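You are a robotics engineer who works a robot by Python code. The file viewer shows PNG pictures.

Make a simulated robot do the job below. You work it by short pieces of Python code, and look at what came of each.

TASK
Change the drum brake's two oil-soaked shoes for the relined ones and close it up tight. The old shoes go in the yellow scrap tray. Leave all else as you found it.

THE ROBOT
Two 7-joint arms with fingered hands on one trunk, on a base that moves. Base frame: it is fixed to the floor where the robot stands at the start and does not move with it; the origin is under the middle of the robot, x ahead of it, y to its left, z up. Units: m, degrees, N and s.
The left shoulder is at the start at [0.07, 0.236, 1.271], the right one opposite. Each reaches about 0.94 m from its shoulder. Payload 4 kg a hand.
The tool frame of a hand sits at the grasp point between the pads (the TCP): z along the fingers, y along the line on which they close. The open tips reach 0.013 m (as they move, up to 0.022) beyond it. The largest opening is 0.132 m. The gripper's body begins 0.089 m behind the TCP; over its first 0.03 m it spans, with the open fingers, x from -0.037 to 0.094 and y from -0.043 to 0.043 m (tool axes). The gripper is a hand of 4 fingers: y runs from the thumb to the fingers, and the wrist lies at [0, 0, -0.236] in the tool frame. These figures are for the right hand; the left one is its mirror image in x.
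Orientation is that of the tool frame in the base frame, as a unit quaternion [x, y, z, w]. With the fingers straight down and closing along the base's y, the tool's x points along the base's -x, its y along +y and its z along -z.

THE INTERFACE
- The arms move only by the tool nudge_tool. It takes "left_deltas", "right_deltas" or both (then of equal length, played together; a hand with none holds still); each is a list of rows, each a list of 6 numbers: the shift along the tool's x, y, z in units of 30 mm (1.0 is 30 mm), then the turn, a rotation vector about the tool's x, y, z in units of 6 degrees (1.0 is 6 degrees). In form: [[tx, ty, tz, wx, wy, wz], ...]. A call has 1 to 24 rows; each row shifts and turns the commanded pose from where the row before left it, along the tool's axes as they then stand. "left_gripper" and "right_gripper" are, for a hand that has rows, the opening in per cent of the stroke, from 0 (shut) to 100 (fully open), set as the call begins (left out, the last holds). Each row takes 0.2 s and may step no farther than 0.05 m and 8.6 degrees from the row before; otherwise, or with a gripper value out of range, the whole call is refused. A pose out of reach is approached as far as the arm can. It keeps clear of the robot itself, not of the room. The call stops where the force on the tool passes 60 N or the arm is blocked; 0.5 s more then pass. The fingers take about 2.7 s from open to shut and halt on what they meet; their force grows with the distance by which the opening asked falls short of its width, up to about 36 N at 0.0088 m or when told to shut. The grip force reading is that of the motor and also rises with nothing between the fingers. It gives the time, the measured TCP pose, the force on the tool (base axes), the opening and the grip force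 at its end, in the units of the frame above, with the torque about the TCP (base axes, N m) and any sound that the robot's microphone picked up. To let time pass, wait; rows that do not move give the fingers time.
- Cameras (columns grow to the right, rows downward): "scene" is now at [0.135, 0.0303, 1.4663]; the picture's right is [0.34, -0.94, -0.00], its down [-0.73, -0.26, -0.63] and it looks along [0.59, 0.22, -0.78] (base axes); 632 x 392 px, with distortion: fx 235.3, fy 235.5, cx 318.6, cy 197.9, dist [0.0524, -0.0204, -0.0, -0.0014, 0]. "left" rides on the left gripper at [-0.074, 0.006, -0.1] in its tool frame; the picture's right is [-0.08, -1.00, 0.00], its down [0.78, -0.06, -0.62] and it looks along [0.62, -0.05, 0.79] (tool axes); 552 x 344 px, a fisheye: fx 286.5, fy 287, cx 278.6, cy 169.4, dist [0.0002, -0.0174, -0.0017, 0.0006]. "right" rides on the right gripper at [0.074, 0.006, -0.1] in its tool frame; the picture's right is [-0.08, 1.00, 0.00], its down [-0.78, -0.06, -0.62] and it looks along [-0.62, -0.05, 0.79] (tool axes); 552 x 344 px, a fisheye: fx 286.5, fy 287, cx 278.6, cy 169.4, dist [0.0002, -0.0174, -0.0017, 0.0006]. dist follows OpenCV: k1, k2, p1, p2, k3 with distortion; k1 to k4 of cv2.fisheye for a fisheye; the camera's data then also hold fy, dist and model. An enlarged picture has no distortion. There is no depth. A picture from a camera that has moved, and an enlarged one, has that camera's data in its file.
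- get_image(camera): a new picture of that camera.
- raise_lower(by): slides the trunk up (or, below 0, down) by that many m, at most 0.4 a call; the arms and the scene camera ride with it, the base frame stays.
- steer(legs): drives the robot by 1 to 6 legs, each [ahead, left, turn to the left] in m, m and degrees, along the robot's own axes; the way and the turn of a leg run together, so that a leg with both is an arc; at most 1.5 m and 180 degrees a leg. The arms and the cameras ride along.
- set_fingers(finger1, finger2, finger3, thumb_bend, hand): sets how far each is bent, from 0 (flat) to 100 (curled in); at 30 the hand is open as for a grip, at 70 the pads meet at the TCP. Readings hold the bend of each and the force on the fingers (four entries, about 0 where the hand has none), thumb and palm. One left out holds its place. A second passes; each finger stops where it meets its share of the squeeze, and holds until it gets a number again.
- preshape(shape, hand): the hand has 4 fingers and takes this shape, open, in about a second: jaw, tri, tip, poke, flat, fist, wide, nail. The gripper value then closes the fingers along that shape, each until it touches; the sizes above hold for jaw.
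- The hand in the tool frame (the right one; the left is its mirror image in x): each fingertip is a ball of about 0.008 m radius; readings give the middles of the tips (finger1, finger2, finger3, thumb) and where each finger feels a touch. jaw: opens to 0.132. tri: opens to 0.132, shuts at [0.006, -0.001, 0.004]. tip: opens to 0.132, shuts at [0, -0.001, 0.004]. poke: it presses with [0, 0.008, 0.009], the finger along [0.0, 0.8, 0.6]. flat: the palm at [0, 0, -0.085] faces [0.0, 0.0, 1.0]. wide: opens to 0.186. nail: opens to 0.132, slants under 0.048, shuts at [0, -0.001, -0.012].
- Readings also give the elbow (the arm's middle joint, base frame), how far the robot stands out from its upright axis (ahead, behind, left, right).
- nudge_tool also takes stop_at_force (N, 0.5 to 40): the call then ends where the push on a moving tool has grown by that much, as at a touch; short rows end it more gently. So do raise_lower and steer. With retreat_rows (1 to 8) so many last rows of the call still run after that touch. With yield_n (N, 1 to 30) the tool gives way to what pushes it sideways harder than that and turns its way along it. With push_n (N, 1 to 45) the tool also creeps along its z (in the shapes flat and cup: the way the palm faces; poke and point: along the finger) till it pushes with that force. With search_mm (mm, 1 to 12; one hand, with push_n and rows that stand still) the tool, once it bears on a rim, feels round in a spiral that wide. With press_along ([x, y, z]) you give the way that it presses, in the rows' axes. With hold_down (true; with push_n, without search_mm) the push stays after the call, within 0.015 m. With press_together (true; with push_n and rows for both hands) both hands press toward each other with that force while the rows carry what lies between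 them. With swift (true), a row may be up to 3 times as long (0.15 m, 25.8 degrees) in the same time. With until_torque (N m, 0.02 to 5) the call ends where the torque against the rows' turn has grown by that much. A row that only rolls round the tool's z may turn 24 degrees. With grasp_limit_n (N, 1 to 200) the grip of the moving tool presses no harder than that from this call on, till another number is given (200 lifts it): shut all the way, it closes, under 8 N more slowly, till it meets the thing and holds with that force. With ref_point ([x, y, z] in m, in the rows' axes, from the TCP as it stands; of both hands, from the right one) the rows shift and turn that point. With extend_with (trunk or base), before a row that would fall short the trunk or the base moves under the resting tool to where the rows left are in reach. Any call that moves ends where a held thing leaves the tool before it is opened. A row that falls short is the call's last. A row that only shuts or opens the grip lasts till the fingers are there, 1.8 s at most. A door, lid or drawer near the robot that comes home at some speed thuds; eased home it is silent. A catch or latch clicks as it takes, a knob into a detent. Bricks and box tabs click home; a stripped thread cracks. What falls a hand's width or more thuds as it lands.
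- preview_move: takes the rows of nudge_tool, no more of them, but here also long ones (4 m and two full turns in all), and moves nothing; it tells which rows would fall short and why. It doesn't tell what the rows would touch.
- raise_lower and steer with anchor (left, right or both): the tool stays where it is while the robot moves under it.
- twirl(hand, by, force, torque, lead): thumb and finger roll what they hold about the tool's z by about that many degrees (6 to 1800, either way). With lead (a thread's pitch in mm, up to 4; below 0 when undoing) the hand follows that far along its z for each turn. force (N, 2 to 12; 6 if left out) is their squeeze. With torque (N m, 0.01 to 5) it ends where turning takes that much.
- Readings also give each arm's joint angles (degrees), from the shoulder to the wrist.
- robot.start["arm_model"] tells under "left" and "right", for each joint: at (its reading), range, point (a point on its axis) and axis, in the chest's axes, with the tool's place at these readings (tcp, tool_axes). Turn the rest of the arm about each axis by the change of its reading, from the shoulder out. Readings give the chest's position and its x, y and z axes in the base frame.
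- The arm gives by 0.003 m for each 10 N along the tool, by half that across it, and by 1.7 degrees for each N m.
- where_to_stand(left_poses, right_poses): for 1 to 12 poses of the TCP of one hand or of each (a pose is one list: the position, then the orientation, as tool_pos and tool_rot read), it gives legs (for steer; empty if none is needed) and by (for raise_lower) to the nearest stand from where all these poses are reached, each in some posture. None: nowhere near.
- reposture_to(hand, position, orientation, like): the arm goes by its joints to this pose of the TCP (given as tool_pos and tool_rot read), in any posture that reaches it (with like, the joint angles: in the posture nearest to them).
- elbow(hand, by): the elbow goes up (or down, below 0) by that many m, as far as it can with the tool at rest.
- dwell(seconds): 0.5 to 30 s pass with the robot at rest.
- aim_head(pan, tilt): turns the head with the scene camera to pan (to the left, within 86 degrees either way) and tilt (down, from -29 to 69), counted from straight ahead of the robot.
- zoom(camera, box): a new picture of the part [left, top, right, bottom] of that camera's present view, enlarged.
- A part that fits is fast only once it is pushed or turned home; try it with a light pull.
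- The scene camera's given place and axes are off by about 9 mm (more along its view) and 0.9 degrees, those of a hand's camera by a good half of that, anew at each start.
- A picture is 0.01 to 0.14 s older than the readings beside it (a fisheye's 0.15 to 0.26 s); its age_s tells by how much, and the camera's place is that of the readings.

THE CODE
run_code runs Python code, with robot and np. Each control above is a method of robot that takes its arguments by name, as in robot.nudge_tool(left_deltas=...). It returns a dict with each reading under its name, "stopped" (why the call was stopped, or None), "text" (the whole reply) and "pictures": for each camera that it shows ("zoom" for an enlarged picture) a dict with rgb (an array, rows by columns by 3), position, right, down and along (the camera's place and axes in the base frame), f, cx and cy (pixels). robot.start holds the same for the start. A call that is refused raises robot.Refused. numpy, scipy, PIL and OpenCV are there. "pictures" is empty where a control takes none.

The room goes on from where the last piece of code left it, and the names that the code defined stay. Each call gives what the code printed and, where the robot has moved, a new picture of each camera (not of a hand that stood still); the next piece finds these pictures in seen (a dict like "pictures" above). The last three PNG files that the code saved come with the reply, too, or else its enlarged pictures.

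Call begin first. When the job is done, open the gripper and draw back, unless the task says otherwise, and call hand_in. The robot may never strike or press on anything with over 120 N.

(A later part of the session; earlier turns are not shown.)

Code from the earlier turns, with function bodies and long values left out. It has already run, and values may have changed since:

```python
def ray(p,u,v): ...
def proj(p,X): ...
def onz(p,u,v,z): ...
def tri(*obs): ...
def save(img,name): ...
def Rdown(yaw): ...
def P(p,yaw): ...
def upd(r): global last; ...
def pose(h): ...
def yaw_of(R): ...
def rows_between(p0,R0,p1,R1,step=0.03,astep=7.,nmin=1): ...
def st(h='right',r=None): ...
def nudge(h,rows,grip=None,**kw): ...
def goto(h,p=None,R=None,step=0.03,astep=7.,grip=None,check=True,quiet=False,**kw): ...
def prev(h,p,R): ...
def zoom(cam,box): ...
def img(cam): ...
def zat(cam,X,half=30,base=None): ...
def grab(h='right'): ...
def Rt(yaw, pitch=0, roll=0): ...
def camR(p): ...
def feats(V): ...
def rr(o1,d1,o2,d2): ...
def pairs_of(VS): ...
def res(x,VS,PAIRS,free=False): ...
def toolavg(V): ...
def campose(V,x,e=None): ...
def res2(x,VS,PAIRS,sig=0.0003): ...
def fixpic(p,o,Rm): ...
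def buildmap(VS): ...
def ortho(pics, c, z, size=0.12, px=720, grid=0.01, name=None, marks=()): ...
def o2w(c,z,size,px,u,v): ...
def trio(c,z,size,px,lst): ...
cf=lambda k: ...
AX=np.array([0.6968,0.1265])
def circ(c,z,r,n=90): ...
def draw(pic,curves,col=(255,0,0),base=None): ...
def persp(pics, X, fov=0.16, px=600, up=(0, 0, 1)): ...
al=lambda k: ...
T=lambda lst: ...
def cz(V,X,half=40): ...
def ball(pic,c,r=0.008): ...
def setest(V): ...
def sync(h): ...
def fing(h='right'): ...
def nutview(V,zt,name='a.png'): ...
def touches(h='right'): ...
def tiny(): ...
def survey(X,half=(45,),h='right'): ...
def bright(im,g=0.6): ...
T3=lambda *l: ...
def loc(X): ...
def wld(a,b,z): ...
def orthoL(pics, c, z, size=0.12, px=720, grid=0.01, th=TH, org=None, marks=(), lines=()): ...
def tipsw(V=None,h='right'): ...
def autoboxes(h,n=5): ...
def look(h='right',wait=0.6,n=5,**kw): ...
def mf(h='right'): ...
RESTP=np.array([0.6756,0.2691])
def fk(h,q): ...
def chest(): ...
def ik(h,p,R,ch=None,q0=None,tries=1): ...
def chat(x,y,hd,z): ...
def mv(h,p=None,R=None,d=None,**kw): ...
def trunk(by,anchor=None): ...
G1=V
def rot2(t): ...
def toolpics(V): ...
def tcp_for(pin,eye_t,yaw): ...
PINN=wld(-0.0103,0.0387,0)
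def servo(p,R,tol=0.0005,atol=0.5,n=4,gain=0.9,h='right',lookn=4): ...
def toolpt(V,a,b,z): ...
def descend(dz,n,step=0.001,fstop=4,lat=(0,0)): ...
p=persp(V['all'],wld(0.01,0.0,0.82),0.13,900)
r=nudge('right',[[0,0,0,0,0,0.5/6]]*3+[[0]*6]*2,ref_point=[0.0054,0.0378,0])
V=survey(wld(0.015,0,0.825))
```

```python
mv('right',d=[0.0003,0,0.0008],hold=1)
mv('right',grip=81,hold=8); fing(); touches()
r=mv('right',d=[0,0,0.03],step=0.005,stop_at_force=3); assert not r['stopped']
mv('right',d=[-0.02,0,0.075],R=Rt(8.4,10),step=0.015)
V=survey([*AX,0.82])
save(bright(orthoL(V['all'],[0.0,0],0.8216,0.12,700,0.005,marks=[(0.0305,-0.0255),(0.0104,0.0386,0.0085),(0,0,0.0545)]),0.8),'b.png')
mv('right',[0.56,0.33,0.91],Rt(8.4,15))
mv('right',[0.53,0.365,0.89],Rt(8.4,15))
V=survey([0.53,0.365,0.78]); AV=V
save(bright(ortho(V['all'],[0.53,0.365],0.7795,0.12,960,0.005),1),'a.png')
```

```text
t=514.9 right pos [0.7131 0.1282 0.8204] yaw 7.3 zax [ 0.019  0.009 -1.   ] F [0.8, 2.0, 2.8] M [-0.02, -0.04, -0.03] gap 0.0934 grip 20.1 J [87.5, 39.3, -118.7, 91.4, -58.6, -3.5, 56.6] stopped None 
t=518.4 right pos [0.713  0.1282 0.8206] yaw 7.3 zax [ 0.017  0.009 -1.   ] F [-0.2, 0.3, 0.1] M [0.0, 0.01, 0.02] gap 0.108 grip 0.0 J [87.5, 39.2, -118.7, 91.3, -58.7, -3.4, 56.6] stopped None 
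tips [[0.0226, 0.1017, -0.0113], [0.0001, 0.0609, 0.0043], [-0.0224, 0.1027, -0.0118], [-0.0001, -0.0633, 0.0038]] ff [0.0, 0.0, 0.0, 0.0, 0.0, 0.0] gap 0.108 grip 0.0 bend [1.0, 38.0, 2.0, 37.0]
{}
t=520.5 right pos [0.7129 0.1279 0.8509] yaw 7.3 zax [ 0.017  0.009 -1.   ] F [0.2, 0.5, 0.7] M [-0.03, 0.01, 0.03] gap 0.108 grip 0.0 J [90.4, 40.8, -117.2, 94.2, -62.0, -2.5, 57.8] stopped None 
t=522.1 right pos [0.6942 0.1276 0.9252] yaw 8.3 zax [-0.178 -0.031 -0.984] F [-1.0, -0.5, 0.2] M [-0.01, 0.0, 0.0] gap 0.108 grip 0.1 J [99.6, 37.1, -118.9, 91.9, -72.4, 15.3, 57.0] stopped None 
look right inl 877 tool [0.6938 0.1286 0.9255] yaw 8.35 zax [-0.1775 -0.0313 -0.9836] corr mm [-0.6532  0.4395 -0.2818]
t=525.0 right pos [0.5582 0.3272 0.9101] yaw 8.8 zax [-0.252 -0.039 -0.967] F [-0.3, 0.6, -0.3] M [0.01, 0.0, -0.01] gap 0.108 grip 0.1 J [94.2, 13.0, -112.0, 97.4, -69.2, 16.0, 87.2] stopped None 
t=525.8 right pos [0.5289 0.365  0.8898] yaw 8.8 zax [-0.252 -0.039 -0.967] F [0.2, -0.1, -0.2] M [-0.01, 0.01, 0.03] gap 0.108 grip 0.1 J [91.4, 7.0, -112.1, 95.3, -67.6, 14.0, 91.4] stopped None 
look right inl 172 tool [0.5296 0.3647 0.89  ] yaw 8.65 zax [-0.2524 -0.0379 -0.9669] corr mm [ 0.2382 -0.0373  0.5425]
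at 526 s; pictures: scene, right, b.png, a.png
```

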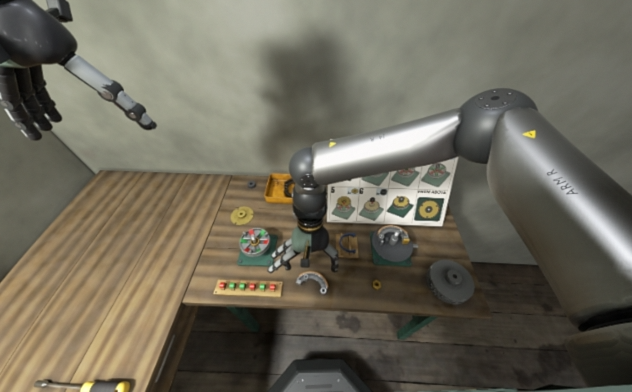

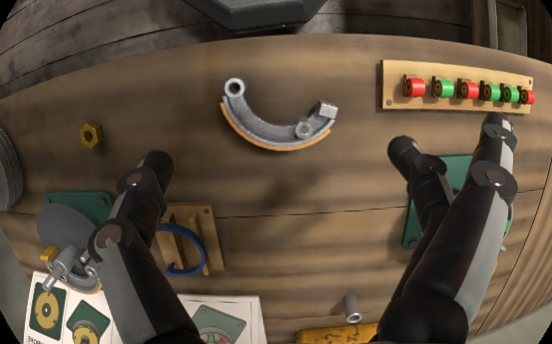

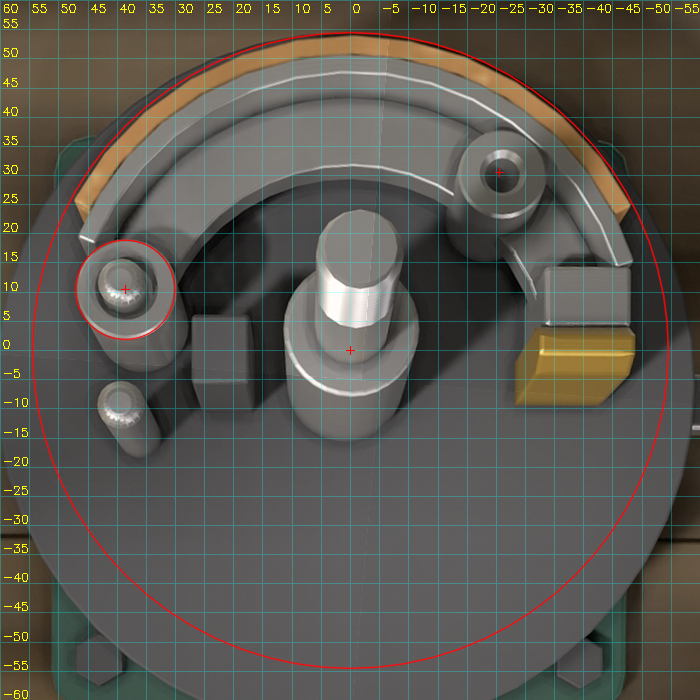

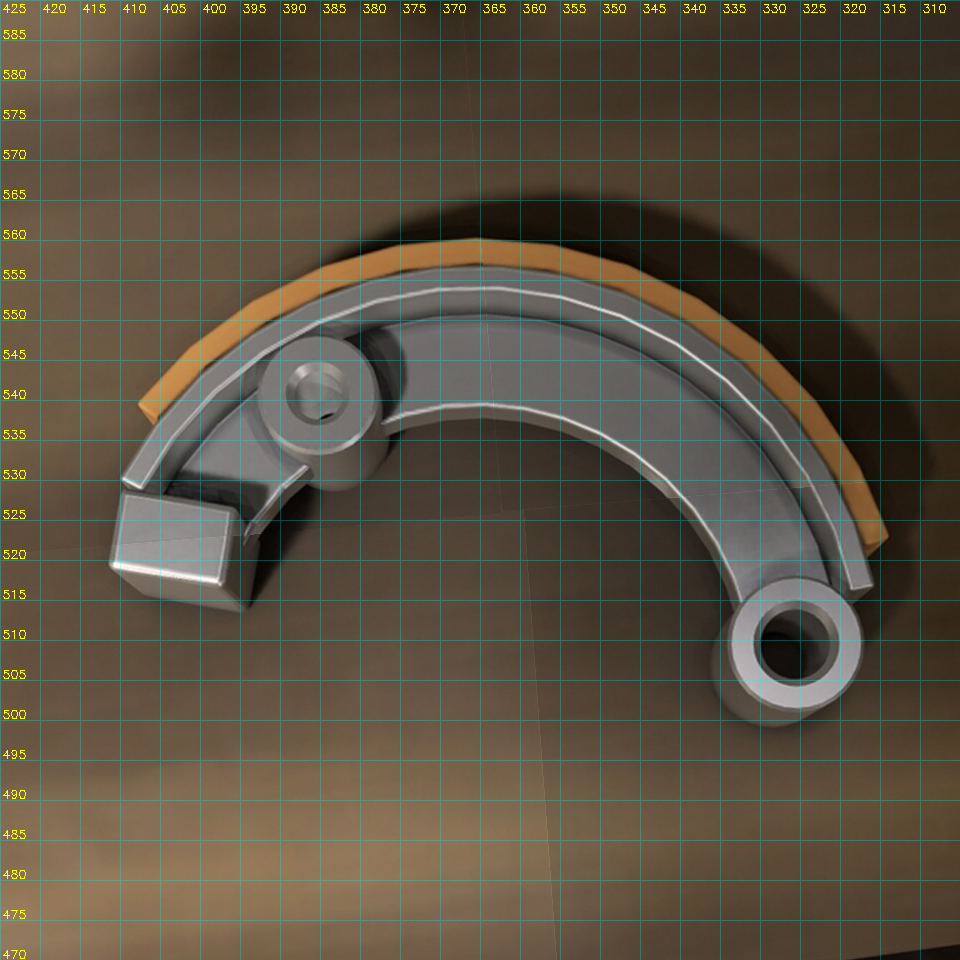

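```python
eyeA=np.array([0.5096,0.3255]); thA=169.9
gA=eyeA+rot2(thA)@np.array([-0.0153+0.0103,0.0003-0.0386]); print(gA)
mv('right',[*gA,0.87],8.4)
mv('right',[*gA,0.87],90); mv('right',[*gA,0.86],thA)
mv('right',[*gA,0.83],thA,step=0.008)
V=survey([*gA,0.775]); 
p=persp(V['all'],[*gA,0.78],0.18,800); save(draw(p,[ball(p,t) for t in tipsw(V)]+[circ(eyeA,0.7795,0.0085),circ([0.5409,0.3854],0.7795,0.0075)]),'a.png')
```

```text
[0.5212 0.3623]
t=527.5 right pos [0.5196 0.3627 0.8697] yaw 8.3 zax [-0.     0.006 -1.   ] F [-1.6, 0.4, 0.5] M [0.0, 0.0, -0.02] gap 0.108 grip 0.0 J [90.7, 5.8, -114.1, 106.5, -66.4, -6.2, 103.2] stopped None 
t=530.3 right pos [0.5208 0.3629 0.8702] yaw 90.0 zax [-0.004  0.001 -1.   ] F [-0.2, 0.3, -0.2] M [-0.01, -0.03, 0.0] gap 0.108 grip 0.1 J [99.3, 1.4, -123.9, 108.0, -54.9, -1.0, 25.7] stopped None 
t=533.2 right pos [0.5198 0.3624 0.8602] yaw 169.8 zax [-0.    -0.004 -1.   ] F [-0.3, 0.5, -0.1] M [-0.02, -0.04, -0.01] gap 0.108 grip 0.1 J [103.9, -3.7, -131.4, 107.8, -46.0, 1.4, -50.7] stopped None 
t=534.5 right pos [0.5197 0.3626 0.8309] yaw 169.7 zax [-0.    -0.004 -1.   ] F [0.1, 0.3, 0.6] M [0.01, 0.01, 0.01] gap 0.108 grip 0.2 J [97.1, -2.4, -129.8, 104.2, -49.5, -2.3, -54.3] stopped None 
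look right inl 7 tool [0.5195 0.3632 0.8313] yaw 169.73 zax [-0.0004 -0.0024 -1.    ] corr mm [-0.2483 -0.9036  0.4734]
at 535 s; pictures: scene, right, a.png
```

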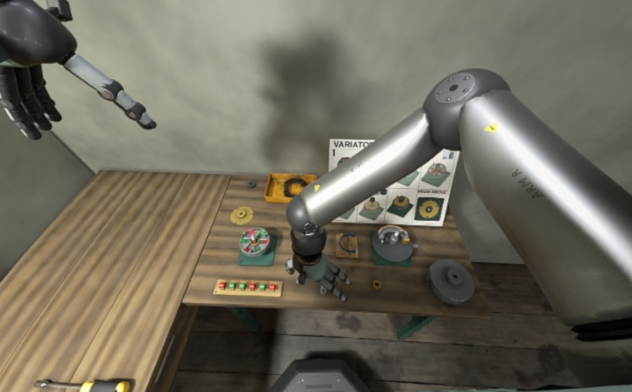

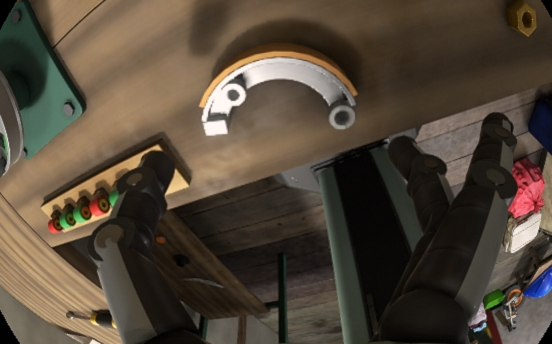

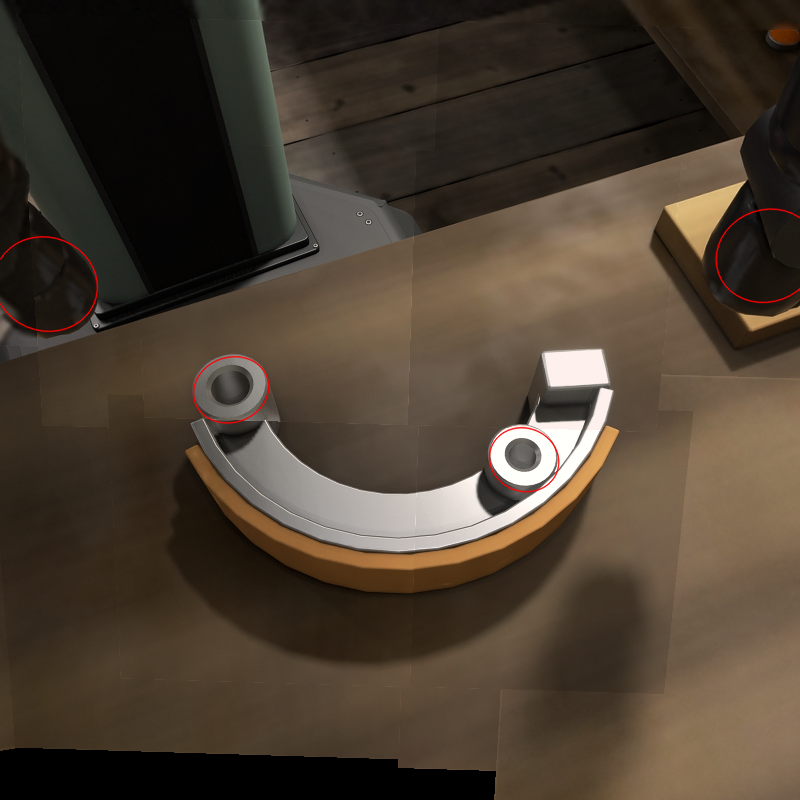

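```python
r=mv('right',[*gA,0.7787],thA,step=0.004,stop_at_force=2); touches(); assert not r['stopped']
V=survey([*gA,0.775]); HA=V
save(bright(np.hstack([ortho(toolpics(v),[-0.01,0],0.001,0.11,700,0.005) for v in (G1,HA)]),0.8),'a.png')
```

```text
t=538.3 right pos [0.5214 0.3628 0.7769] yaw 169.7 zax [-0.    -0.004 -1.   ] F [-1.0, -0.2, -0.8] M [0.02, 0.01, -0.05] gap 0.108 grip 0.0 J [86.3, -0.6, -128.0, 96.6, -52.7, -7.9, -61.7] stopped None 
{}
look right inl 3 tool [0.5229 0.3636 0.7769] yaw 169.70 zax [-0.0002 -0.0028 -1.    ] corr mm [ 1.3562  0.4315 -0.1953]
at 539 s; pictures: scene, right, a.png
```

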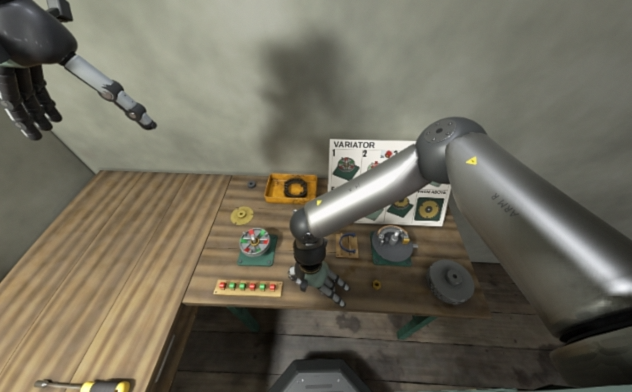

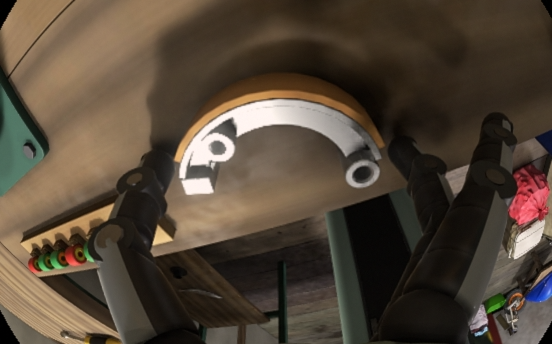

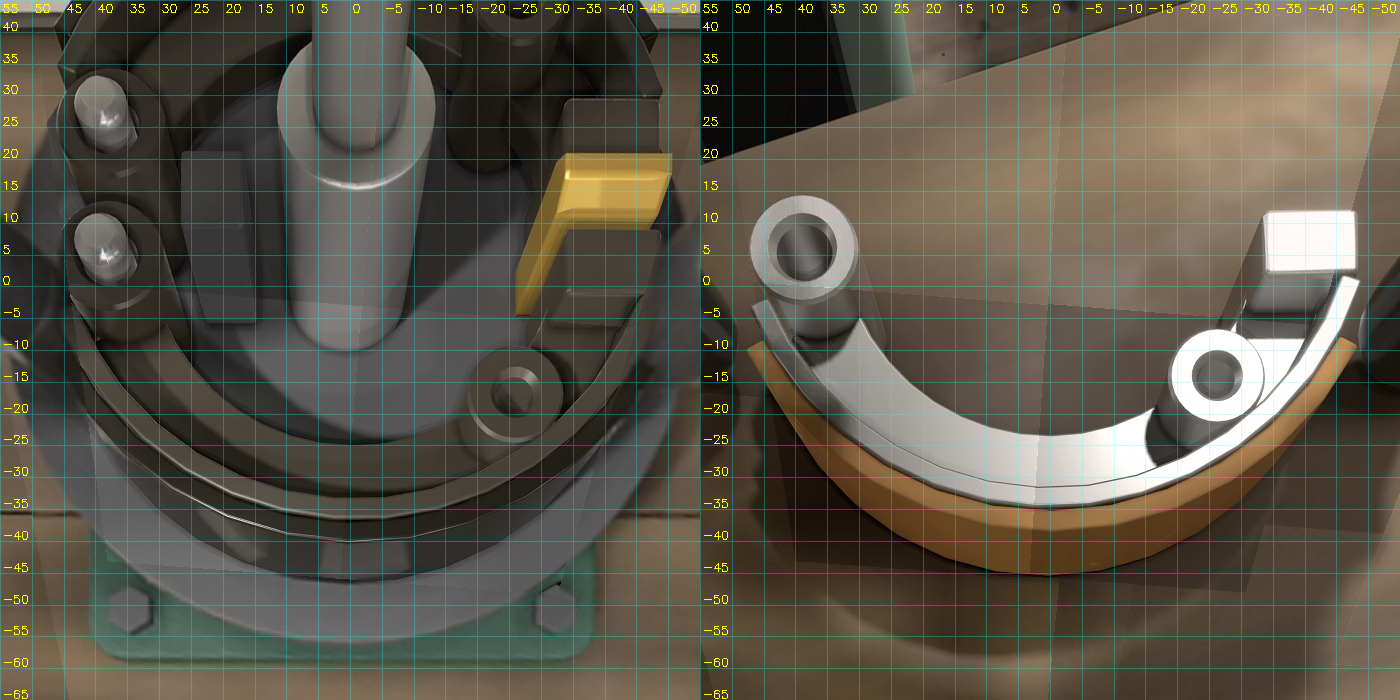

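```python
mv('right',grip=0,hold=12,grasp_limit_n=22); fing(); touches()
V=survey([*gA,0.775]); HA=V; fing(); sync('right')
r=mv('right',d=[0.0,0.0,0.06],step=0.005,stop_at_force=4); assert not r['stopped']
mv('right',[0.55,0.33,0.89],90,astep=5); mv('right',[0.60,0.25,0.92],8.4,astep=5)
eyeT=[0.0053,0.0378]; yawN=8.0
t=tcp_for(PINN,eyeT,yawN)
mv('right',[*t,0.92],yawN,step=0.025)
V=look(); setest(V)
r=mv('right',[*t,0.856],yawN,step=0.008,stop_at_force=3); assert not r['stopped']
V=survey(wld(-0.015,0,0.835)); fing(); HA2=V
save(bright(np.hstack([ortho(toolpics(v),[-0.01,0],0.002,0.11,700,0.005) for v in (HA,HA2)]),0.9),'a.png')
```

```text
t=542.7 right pos [0.5214 0.3633 0.7765] yaw 170.2 zax [-0.002  0.004 -1.   ] F [0.1, 0.1, 0.5] M [0.01, -0.02, 0.01] gap 0.0916 grip 22.4 J [86.3, -0.3, -128.0, 96.7, -52.2, -8.0, -62.3] stopped None 
tips [[0.0228, 0.0781, 0.0043], [-0.0006, 0.0512, 0.0055], [-0.0235, 0.0865, 0.0004], [-0.0001, -0.0546, 0.0039]] ff [0.0, 23.7, 0.0, 0.0, 21.3, 0.1] gap 0.0916 grip 22.4 bend [27.0, 44.0, 16.0, 41.0]
{'right_touch': [None, [-0.0002, 0.0469, 0.0048], None, [0.0002, -0.0485, 0.0042]]}
look right inl 0 tool [0.521  0.3635 0.7766] yaw 170.20 zax [-0.0026  0.0051 -1.    ] corr mm [0. 0. 0.]
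tips [[0.0228, 0.0781, 0.0043], [-0.0006, 0.0512, 0.0055], [-0.0235, 0.0865, 0.0004], [-0.0001, -0.0546, 0.0039]] ff [0.1, 23.7, 0.0, 0.1, 21.4, 0.0] gap 0.0916 grip 21.7 bend [27.0, 44.0, 16.0, 41.0]
t=546.3 right pos [0.52   0.3617 0.8367] yaw 170.2 zax [-0.002  0.004 -1.   ] F [0.3, -0.9, -1.3] M [-0.03, 0.01, -0.02] gap 0.0918 grip 21.9 J [92.8, 2.2, -123.2, 104.3, -56.7, -5.2, -58.3] stopped None 
t=550.1 right pos [0.5504 0.3266 0.8904] yaw 89.5 zax [ 0.  0. -1.] F [0.1, -0.1, 0.2] M [0.08, 0.01, 0.02] gap 0.0918 grip 22.2 J [90.8, 13.9, -110.7, 109.0, -70.2, -6.0, 16.7] stopped None 
t=554.1 right pos [0.5974 0.2476 0.9219] yaw 8.0 zax [ 0.    -0.002 -1.   ] F [0.1, -0.7, -1.8] M [0.01, -0.01, 0.03] gap 0.0918 grip 21.6 J [96.1, 28.6, -110.6, 113.9, -71.7, -2.3, 88.1] stopped None 
t=556.3 right pos [0.6793 0.1232 0.9231] yaw 7.8 zax [-0.002 -0.    -1.   ] F [0.2, 0.3, -0.2] M [0.01, -0.04, -0.02] gap 0.0918 grip 22.1 J [99.9, 45.2, -116.2, 106.7, -69.7, 1.2, 64.6] stopped None 
look right inl 1096 tool [0.6796 0.1242 0.9238] yaw 7.72 zax [-0.0014  0.0002 -1.    ] corr mm [0.5377 0.8333 0.3973]
t=560.0 right pos [0.6812 0.1251 0.8541] yaw 7.9 zax [-0.002 -0.    -1.   ] F [0.1, 0.4, -0.8] M [0.0, -0.01, 0.08] gap 0.0917 grip 22.0 J [91.4, 42.5, -118.5, 100.5, -62.6, -3.9, 61.2] stopped None 
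look right inl 649 tool [0.6804 0.1255 0.8544] yaw 7.51 zax [-0.001  -0.0025 -1.    ] corr mm [-0.7968  0.6955  0.199 ]
tips [[0.0228, 0.0781, 0.0043], [-0.0006, 0.0512, 0.0055], [-0.0235, 0.0865, 0.0004], [-0.0001, -0.0546, 0.0039]] ff [0.1, 23.8, 0.0, 0.1, 20.1, 0.0] gap 0.0917 grip 22.3 bend [27.0, 44.0, 16.0, 41.0]
at 561 s; pictures: scene, right, a.png
```

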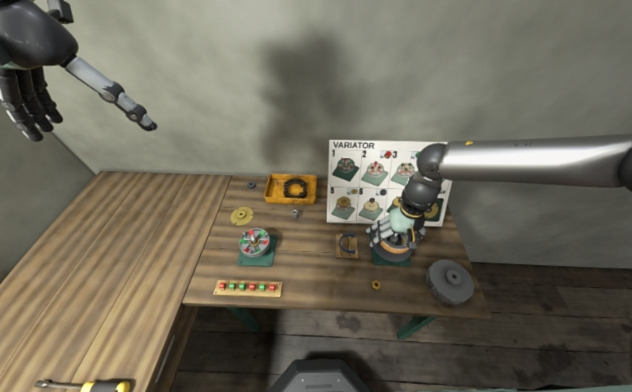

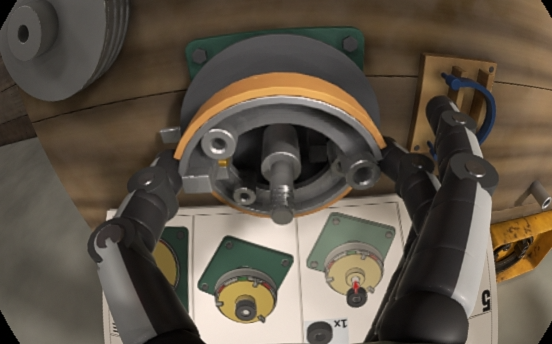

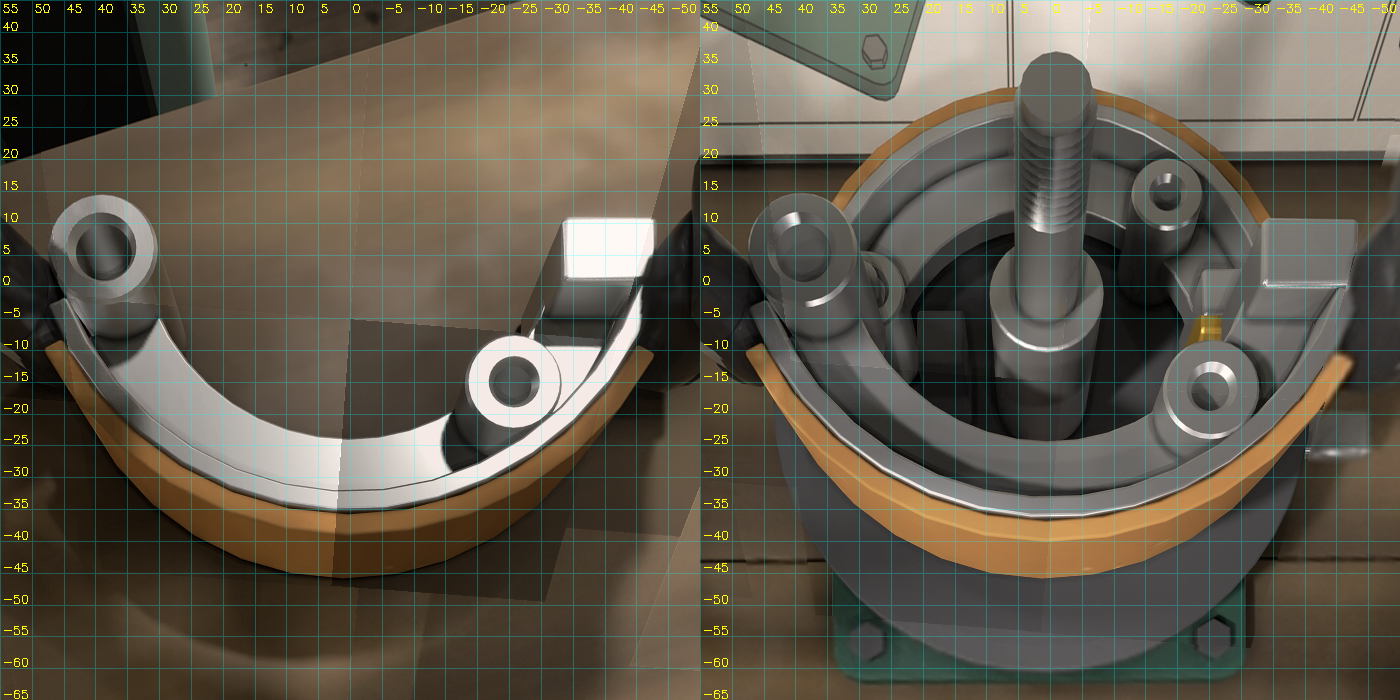

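```python
eyeT=[0.0060,0.0386]; yawN=8.3
t=tcp_for(PINN,eyeT,yawN); print(t)
servo([*t,0.8495],Rt(yawN,1.3),tol=0.0006,n=3)
V=survey(wld(-0.015,0,0.835)); fing()
print('eye bottom',loc(toolpt(V,0.0065,0.0386,-0.020)),'pin',loc(PINN))
p=persp(V['all'],wld(-0.01,0.0,0.83),0.13,900); save(bright(draw(p,[circ(PINN,0.7995,0.004)]),0.8),'a.png')
```

```text
[0.6806 0.1242]
look right inl 598 tool [0.6812 0.1235 0.8504] yaw 8.74 zax [-0.0186 -0.0032 -0.9998] corr mm [0.054  1.0051 0.3341]
look right inl 620 tool [0.681  0.1242 0.8497] yaw 8.23 zax [-0.0201 -0.0034 -0.9998] corr mm [ 0.2971  0.7042 -0.2172]
servo err mm [-0.3646  0.0272 -0.2315] deg [0.008  0.1336 0.0707] F [-0.21  0.   -0.97]
look right inl 604 tool [0.681  0.1241 0.8497] yaw 8.24 zax [-0.0201 -0.0032 -0.9998] corr mm [ 0.4158  0.6484 -0.2343]
tips [[0.0228, 0.0781, 0.0043], [-0.0006, 0.0512, 0.0055], [-0.0235, 0.0865, 0.0004], [-0.0001, -0.0546, 0.0039]] ff [0.0, 23.8, 0.0, 0.1, 20.2, 0.1] gap 0.0917 grip 22.0 bend [27.0, 44.0, 16.0, 41.0]
eye bottom [-0.0097  0.0385  0.8296] pin [-0.0103  0.0387  0.    ]
at 564 s; pictures: scene, right, a.png
```

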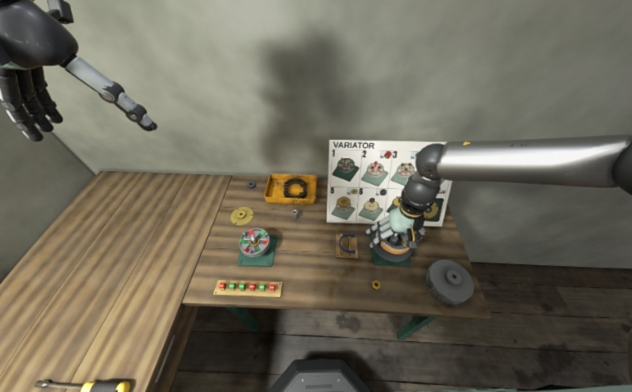

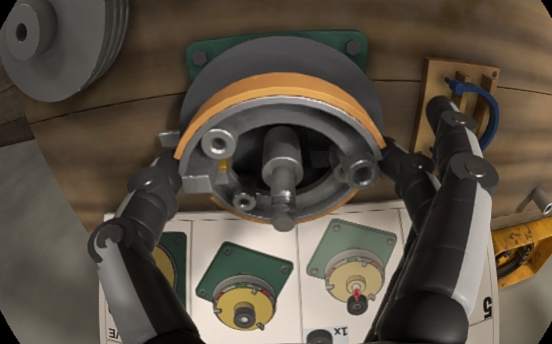

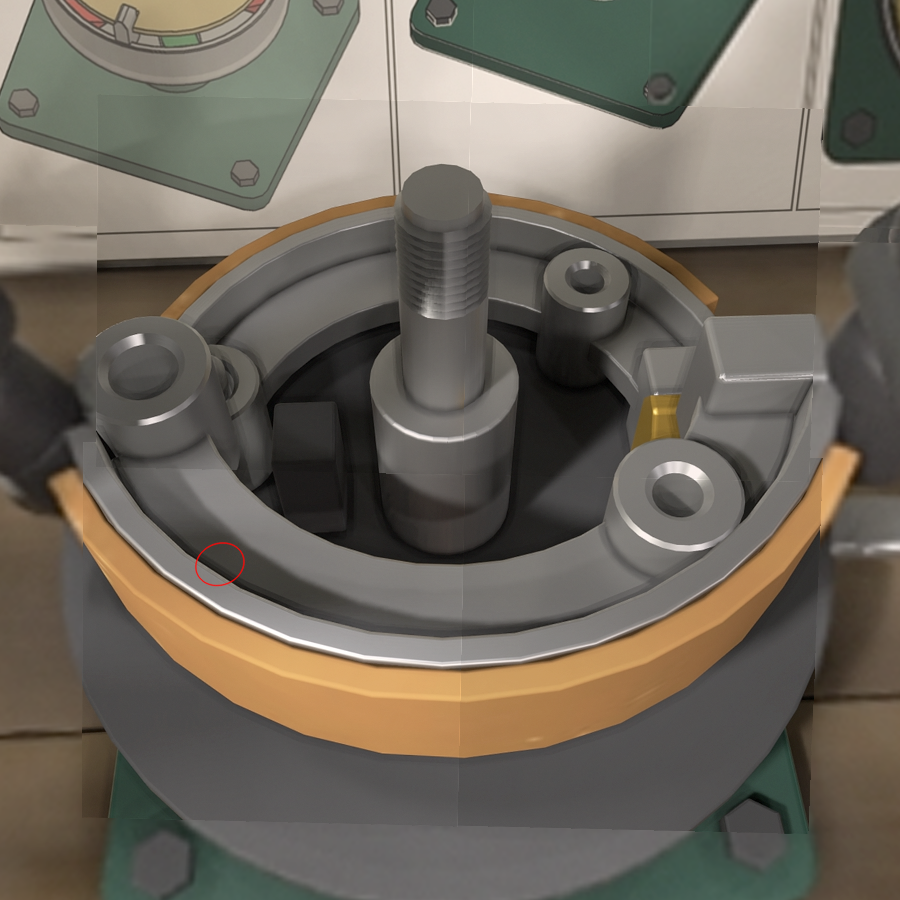

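```python
r=descend(0.006,4,lat=(-0.0002,0.0))
V=survey(wld(-0.015,0,0.825)); fing()
p=persp(V['all'],wld(-0.01,0.0,0.82),0.13,900); save(bright(p['rgb'],0.8),'a.png')
```

```text
0 [0.6813, 0.1251, 0.8426] [ 0.23 -0.16 -1.2 ] [0.0, -0.03, 0.0] None 
1 [0.6802, 0.123, 0.8362] [-0.08  0.01 -0.94] [0.04, -0.02, -0.04] None 
2 [0.6803, 0.1246, 0.831] [ 2.16  0.3  -0.39] [0.04, -0.01, -0.14] None 
3 [0.6806, 0.124, 0.8244] [ 1.69  0.2  -0.19] [0.02, 0.0, -0.07] None 
look right inl 317 tool [0.681  0.1248 0.8247] yaw 8.12 zax [-0.0191 -0.0029 -0.9998] corr mm [-0.1433  0.4411  0.3871]
tips [[0.0228, 0.0781, 0.0043], [-0.0006, 0.0512, 0.0055], [-0.0235, 0.0865, 0.0004], [-0.0001, -0.0546, 0.0039]] ff [0.0, 24.9, 0.1, 0.0, 20.9, 0.0] gap 0.091 grip 21.7 bend [27.0, 44.0, 16.0, 41.0]
at 572 s; pictures: scene, right, a.png
```

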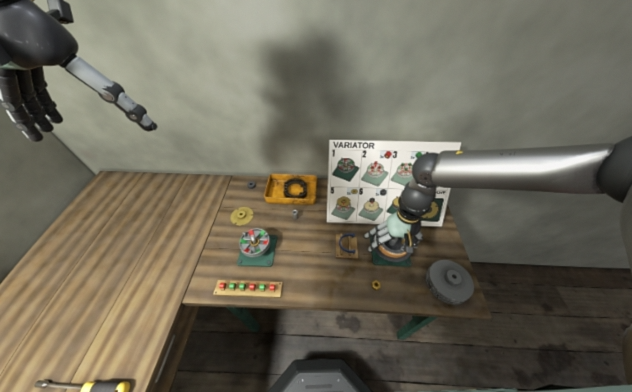

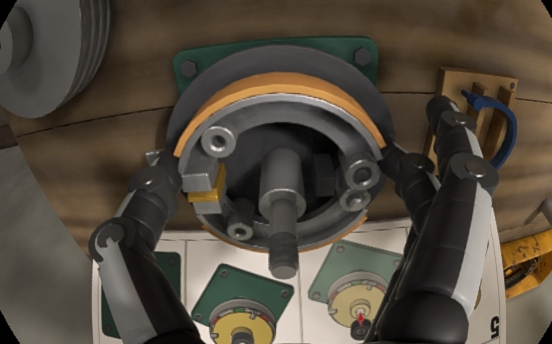

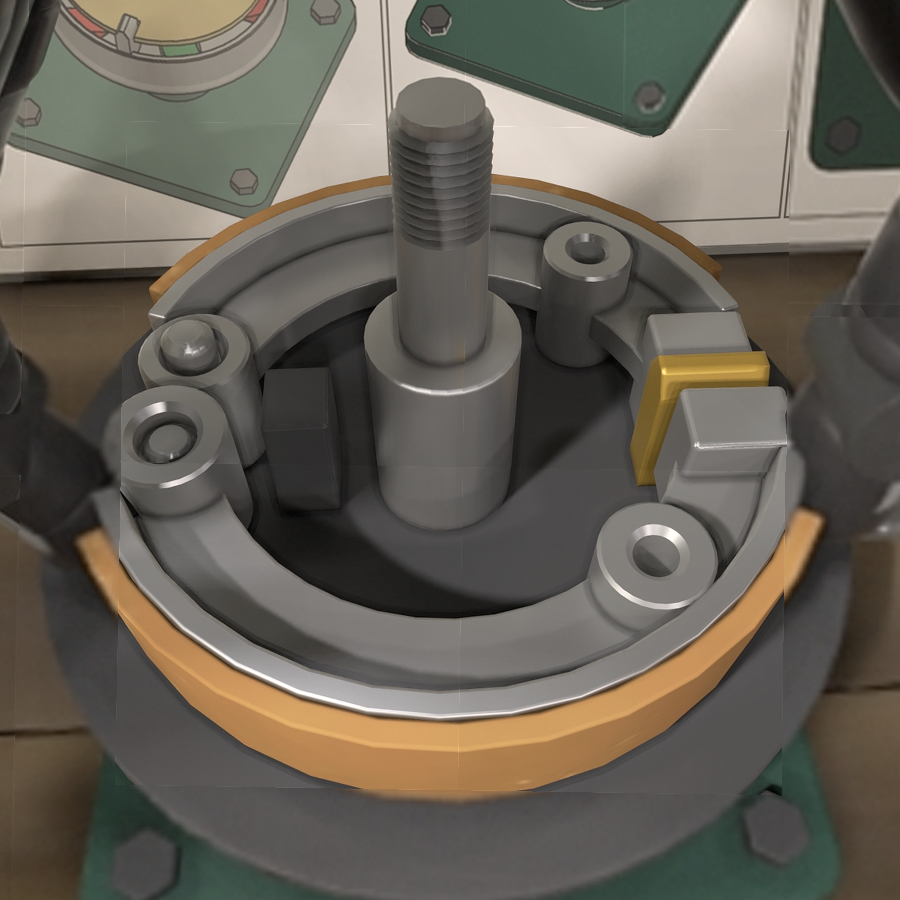

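```python
mv('right',d=[0.0005,0,0],hold=2)
r=mv('right',d=[0,0,-0.010],step=0.001,stop_at_force=4)
r=nudge('right',[[0]*6]*5,push_n=4); st(); sync('right')
V=survey(wld(-0.015,0,0.825)); fing(); st()
MK=[(0.0305,-0.0255),(-0.0305,-0.0255),(0.0104,0.0386,0.0085),(-0.0103,0.0387,0.0085),(0,0,0.0545)]
save(bright(orthoL(V['all'],[0.0,0],0.8216,0.12,900,0.005,marks=MK),0.8),'a.png')
```

```text
t=573.0 right pos [0.6807 0.124  0.8244] yaw 8.3 zax [-0.02  -0.003 -1.   ] F [0.7, -0.6, -0.7] M [0.03, -0.01, -0.01] gap 0.091 grip 22.1 J [87.9, 40.8, -119.0, 96.2, -60.4, -3.9, 58.6] stopped None 
t=575.4 right pos [0.6804 0.1244 0.8189] yaw 8.3 zax [-0.022 -0.006 -1.   ] F [0.3, -0.1, 1.3] M [-0.04, -0.01, -0.08] gap 0.0908 grip 22.1 J [87.1, 40.4, -119.0, 95.5, -60.0, -4.2, 58.4] stopped stopped in row 9 (right hand): the force on the tool changed by as much as was asked; the commanded pose now lies on the row's line, as far along as the tool got 
t=576.5 right pos [0.6804 0.1244 0.8188] yaw 8.3 zax [-0.02  -0.005 -1.   ] F [0.4, -1.0, 1.8] M [-0.03, -0.02, -0.06] gap 0.0908 grip 22.2 J [87.0, 40.4, -119.0, 95.5, -60.0, -4.2, 58.4] stopped None 
look right inl 264 tool [0.6807 0.1255 0.8182] yaw 7.93 zax [-0.018  -0.0069 -0.9998] corr mm [ 0.0815  1.0161 -0.9244]
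tips [[0.0228, 0.0781, 0.0043], [0.0003, 0.0499, 0.0041], [-0.0235, 0.0865, 0.0004], [-0.0001, -0.0546, 0.0039]] ff [0.1, 25.2, 0.1, 0.0, 21.5, 0.0] gap 0.0908 grip 22.0 bend [27.0, 44.0, 16.0, 41.0]
t=577.1 right pos [0.6804 0.1244 0.8187] yaw 8.3 zax [-0.02  -0.005 -1.   ] F [0.7, 0.0, 3.7] M [-0.05, 0.0, -0.09] gap 0.0908 grip 22.0 J [87.0, 40.4, -119.0, 95.5, -60.0, -4.2, 58.3] stopped None
at 577 s; pictures: scene, right, a.png
```

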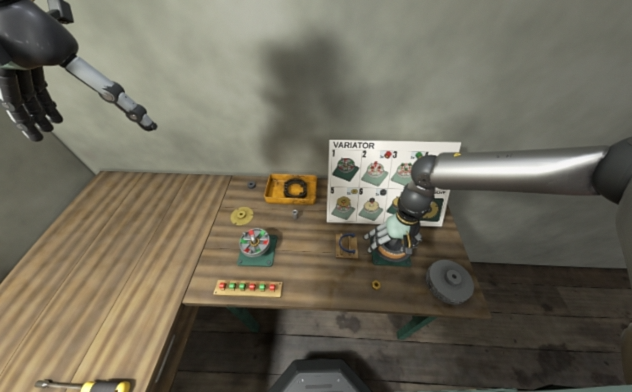

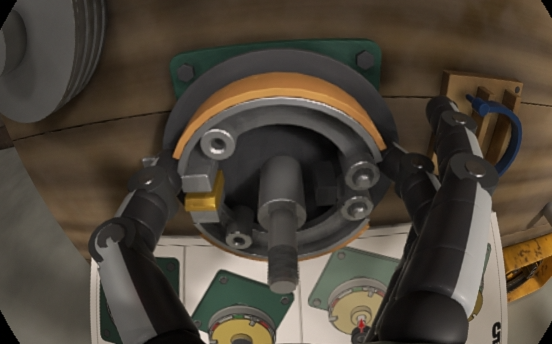

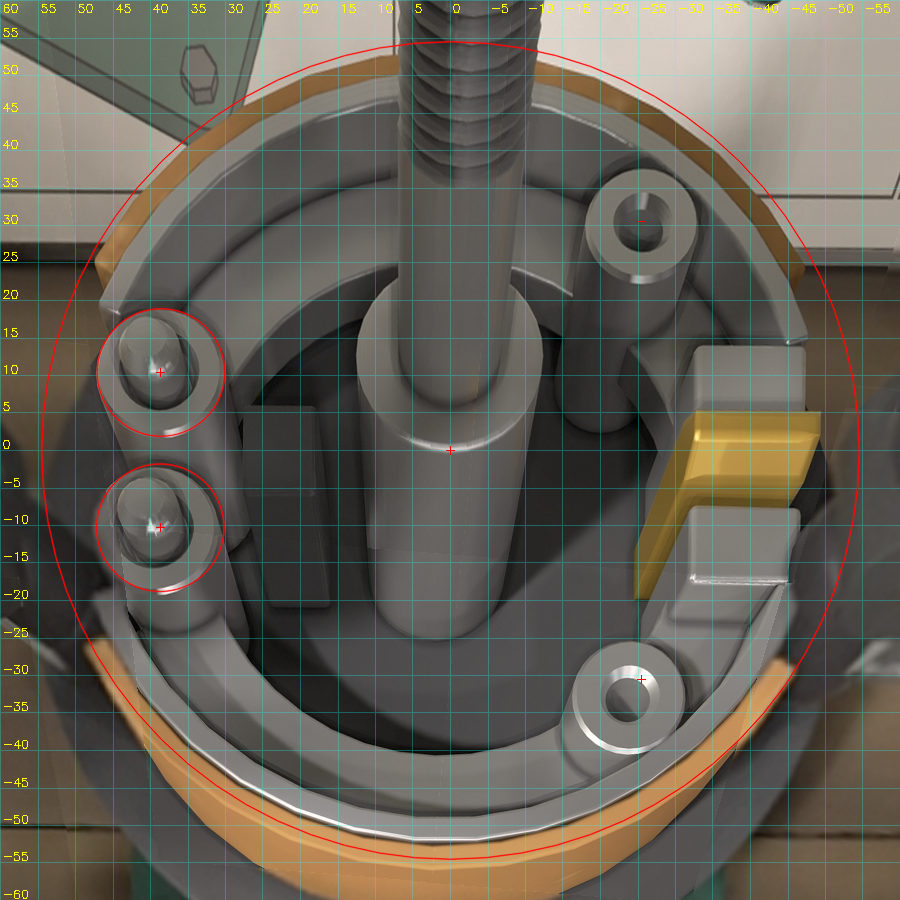

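```python
mv('right',d=[0,0,0.0008],hold=1)
r=nudge('right',[[0,0,0,0,0,-0.55/6]]*4+[[0]*6]*2,ref_point=[-0.006,0.0386,0]); st(); sync('right')
V=survey(wld(-0.015,0,0.825)); fing(); st()
save(bright(orthoL(V['all'],[0.0,0],0.8216,0.12,900,0.005,marks=MK),0.8),'a.png')
```

```text
t=577.6 right pos [0.6805 0.1244 0.8189] yaw 8.3 zax [-0.024 -0.006 -1.   ] F [0.2, 0.3, -0.4] M [-0.04, -0.03, -0.06] gap 0.0908 grip 22.1 J [87.1, 40.4, -118.9, 95.5, -60.1, -4.2, 58.4] stopped None 
t=578.9 right pos [0.6816 0.1229 0.8191] yaw 10.1 zax [-0.024 -0.002 -1.   ] F [1.8, -1.4, 3.7] M [-0.12, -0.02, -0.17] gap 0.0907 grip 22.1 J [87.1, 40.3, -119.1, 95.1, -59.9, -3.7, 56.2] stopped None 
look right inl 290 tool [0.6818 0.125  0.8184] yaw 10.09 zax [-0.0224 -0.0031 -0.9997] corr mm [ 0.0155  1.6853 -0.0395]
tips [[0.0228, 0.0781, 0.0043], [0.0003, 0.0499, 0.0041], [-0.0235, 0.0865, 0.0004], [-0.0001, -0.0546, 0.0039]] ff [0.0, 25.1, 0.0, 0.1, 21.4, 0.1] gap 0.0907 grip 22.5 bend [27.0, 44.0, 16.0, 41.0]
t=579.5 right pos [0.6816 0.1229 0.8191] yaw 10.2 zax [-0.024 -0.002 -1.   ] F [1.2, 0.0, 1.4] M [-0.12, -0.01, -0.15] gap 0.0907 grip 22.5 J [87.1, 40.3, -119.1, 95.1, -59.9, -3.7, 56.2] stopped None
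at 580 s; pictures: scene, a.png
```

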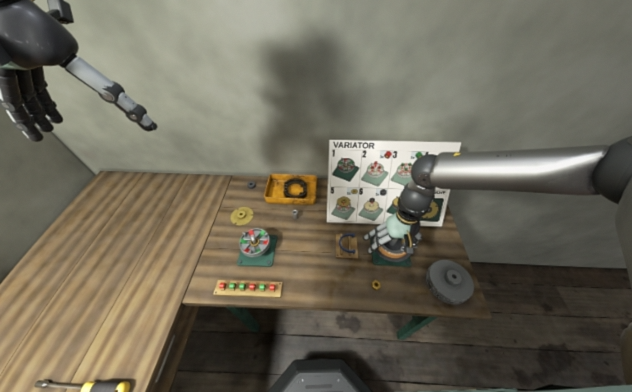

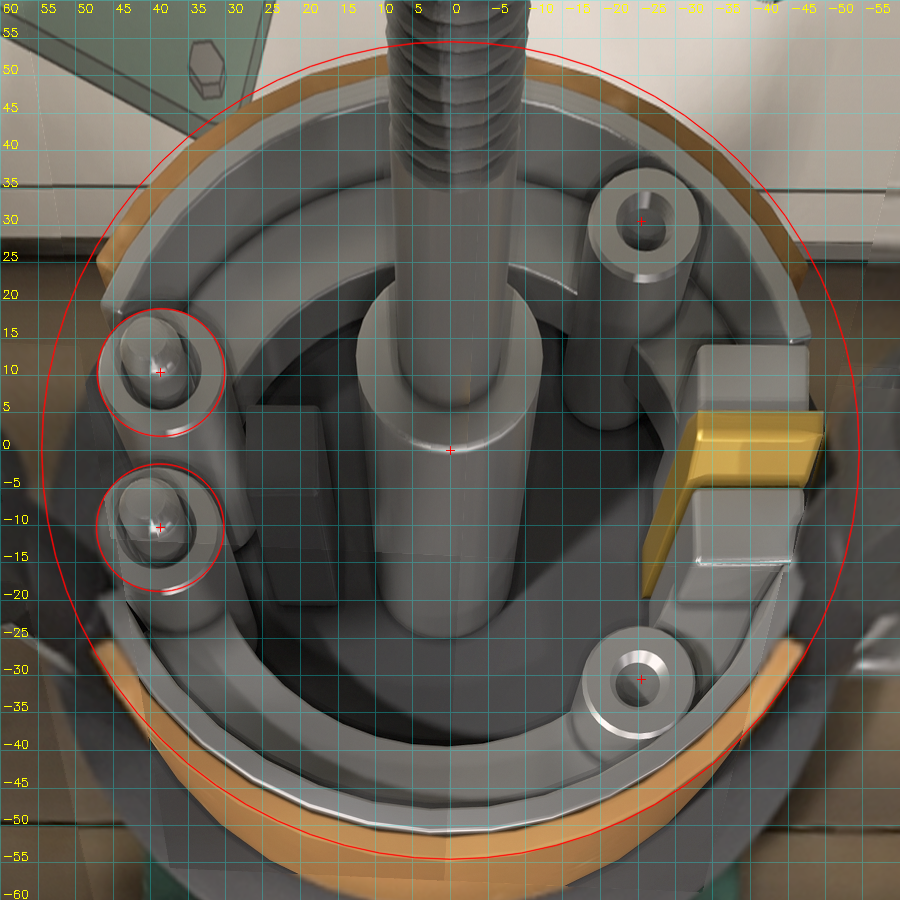

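```python
mv('right',d=[0.0003,0,0.0008],hold=1)
mv('right',grip=81,hold=8); fing(); touches()
r=mv('right',d=[0,0,0.03],step=0.005,stop_at_force=3); assert not r['stopped']
mv('right',[0.685,0.126,0.925],Rt(8.4,15),step=0.015)
V=survey([*AX,0.82]); NEWV=V
save(bright(orthoL(V['all'],[0.0,0],0.8216,0.12,800,0.005,marks=MK),0.8),'b.png')
mv('right',[*RESTP,0.92],50)
mv('right',[*RESTP,0.90],98.4,grip=62)
mv('right',[*RESTP,0.83],98.4,step=0.012)
V=survey([*RESTP,0.79]); SV=V
save(bright(orthoL(V['all'],[0,0],0.7925,0.10,800,0.005,org=RESTP),0.7),'a.png')
```

```text
t=580.0 right pos [0.6818 0.1228 0.8193] yaw 10.1 zax [-0.026 -0.002 -1.   ] F [1.6, 1.5, 1.1] M [-0.12, -0.03, -0.09] gap 0.0908 grip 21.7 J [87.2, 40.4, -119.1, 95.1, -59.9, -3.6, 56.0] stopped None 
t=582.8 right pos [0.6814 0.1243 0.8184] yaw 10.4 zax [-0.024 -0.    -1.   ] F [1.3, -0.4, -0.4] M [0.02, -0.01, 0.02] gap 0.1076 grip 0.1 J [87.2, 40.5, -119.1, 95.1, -59.7, -3.6, 55.6] stopped None 
tips [[0.023, 0.1014, -0.0105], [0.0003, 0.0624, 0.0045], [-0.0222, 0.1036, -0.0135], [-0.0002, -0.063, 0.0042]] ff [0.1, 0.1, 0.0, 0.0, 0.0, 0.0] gap 0.1076 grip 0.1 bend [2.0, 37.0, 1.0, 38.0]
{}
t=584.9 right pos [0.6823 0.125  0.8487] yaw 10.6 zax [-0.024 -0.    -1.   ] F [-1.1, -0.2, 0.5] M [-0.02, -0.03, 0.01] gap 0.1076 grip 0.1 J [90.2, 42.1, -117.6, 98.2, -63.1, -2.5, 56.9] stopped None 
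t=587.0 right pos [0.6868 0.1243 0.9248] yaw 8.6 zax [-0.258 -0.033 -0.966] F [0.0, -0.3, -0.9] M [-0.01, -0.03, 0.02] gap 0.1076 grip 0.1 J [99.3, 35.7, -119.9, 88.6, -74.3, 20.5, 54.1] stopped None 
look right inl 769 tool [0.6857 0.124  0.9247] yaw 8.63 zax [-0.2562 -0.0357 -0.966 ] corr mm [-1.1724 -0.0375 -0.1662]
t=589.6 right pos [0.674  0.2703 0.9183] yaw 50.2 zax [ 0.002 -0.004 -1.   ] F [-1.0, 0.0, -0.6] M [-0.02, 0.01, -0.02] gap 0.1076 grip 0.0 J [99.9, 21.1, -118.9, 96.8, -64.1, 6.0, 36.8] stopped None 
t=591.5 right pos [0.6751 0.27   0.8989] yaw 98.9 zax [ 0.    -0.006 -1.   ] F [-0.2, 0.4, -0.2] M [0.0, -0.02, 0.01] gap 0.0808 grip 0.0 J [102.2, 18.0, -126.9, 96.2, -56.2, 8.0, -9.7] stopped None 
t=593.7 right pos [0.6741 0.2691 0.8283] yaw 98.6 zax [-0.001 -0.004 -1.   ] F [-0.1, -0.1, -0.5] M [0.02, -0.01, -0.01] gap 0.0813 grip 0.1 J [93.0, 16.6, -127.2, 89.4, -53.9, 3.0, -13.6] stopped None 
look right inl 164 tool [0.6745 0.2691 0.829 ] yaw 98.68 zax [-0.0006 -0.0041 -1.    ] corr mm [-0.5768 -0.5961  0.0228]
at 594 s; pictures: scene, right, b.png, a.png
```

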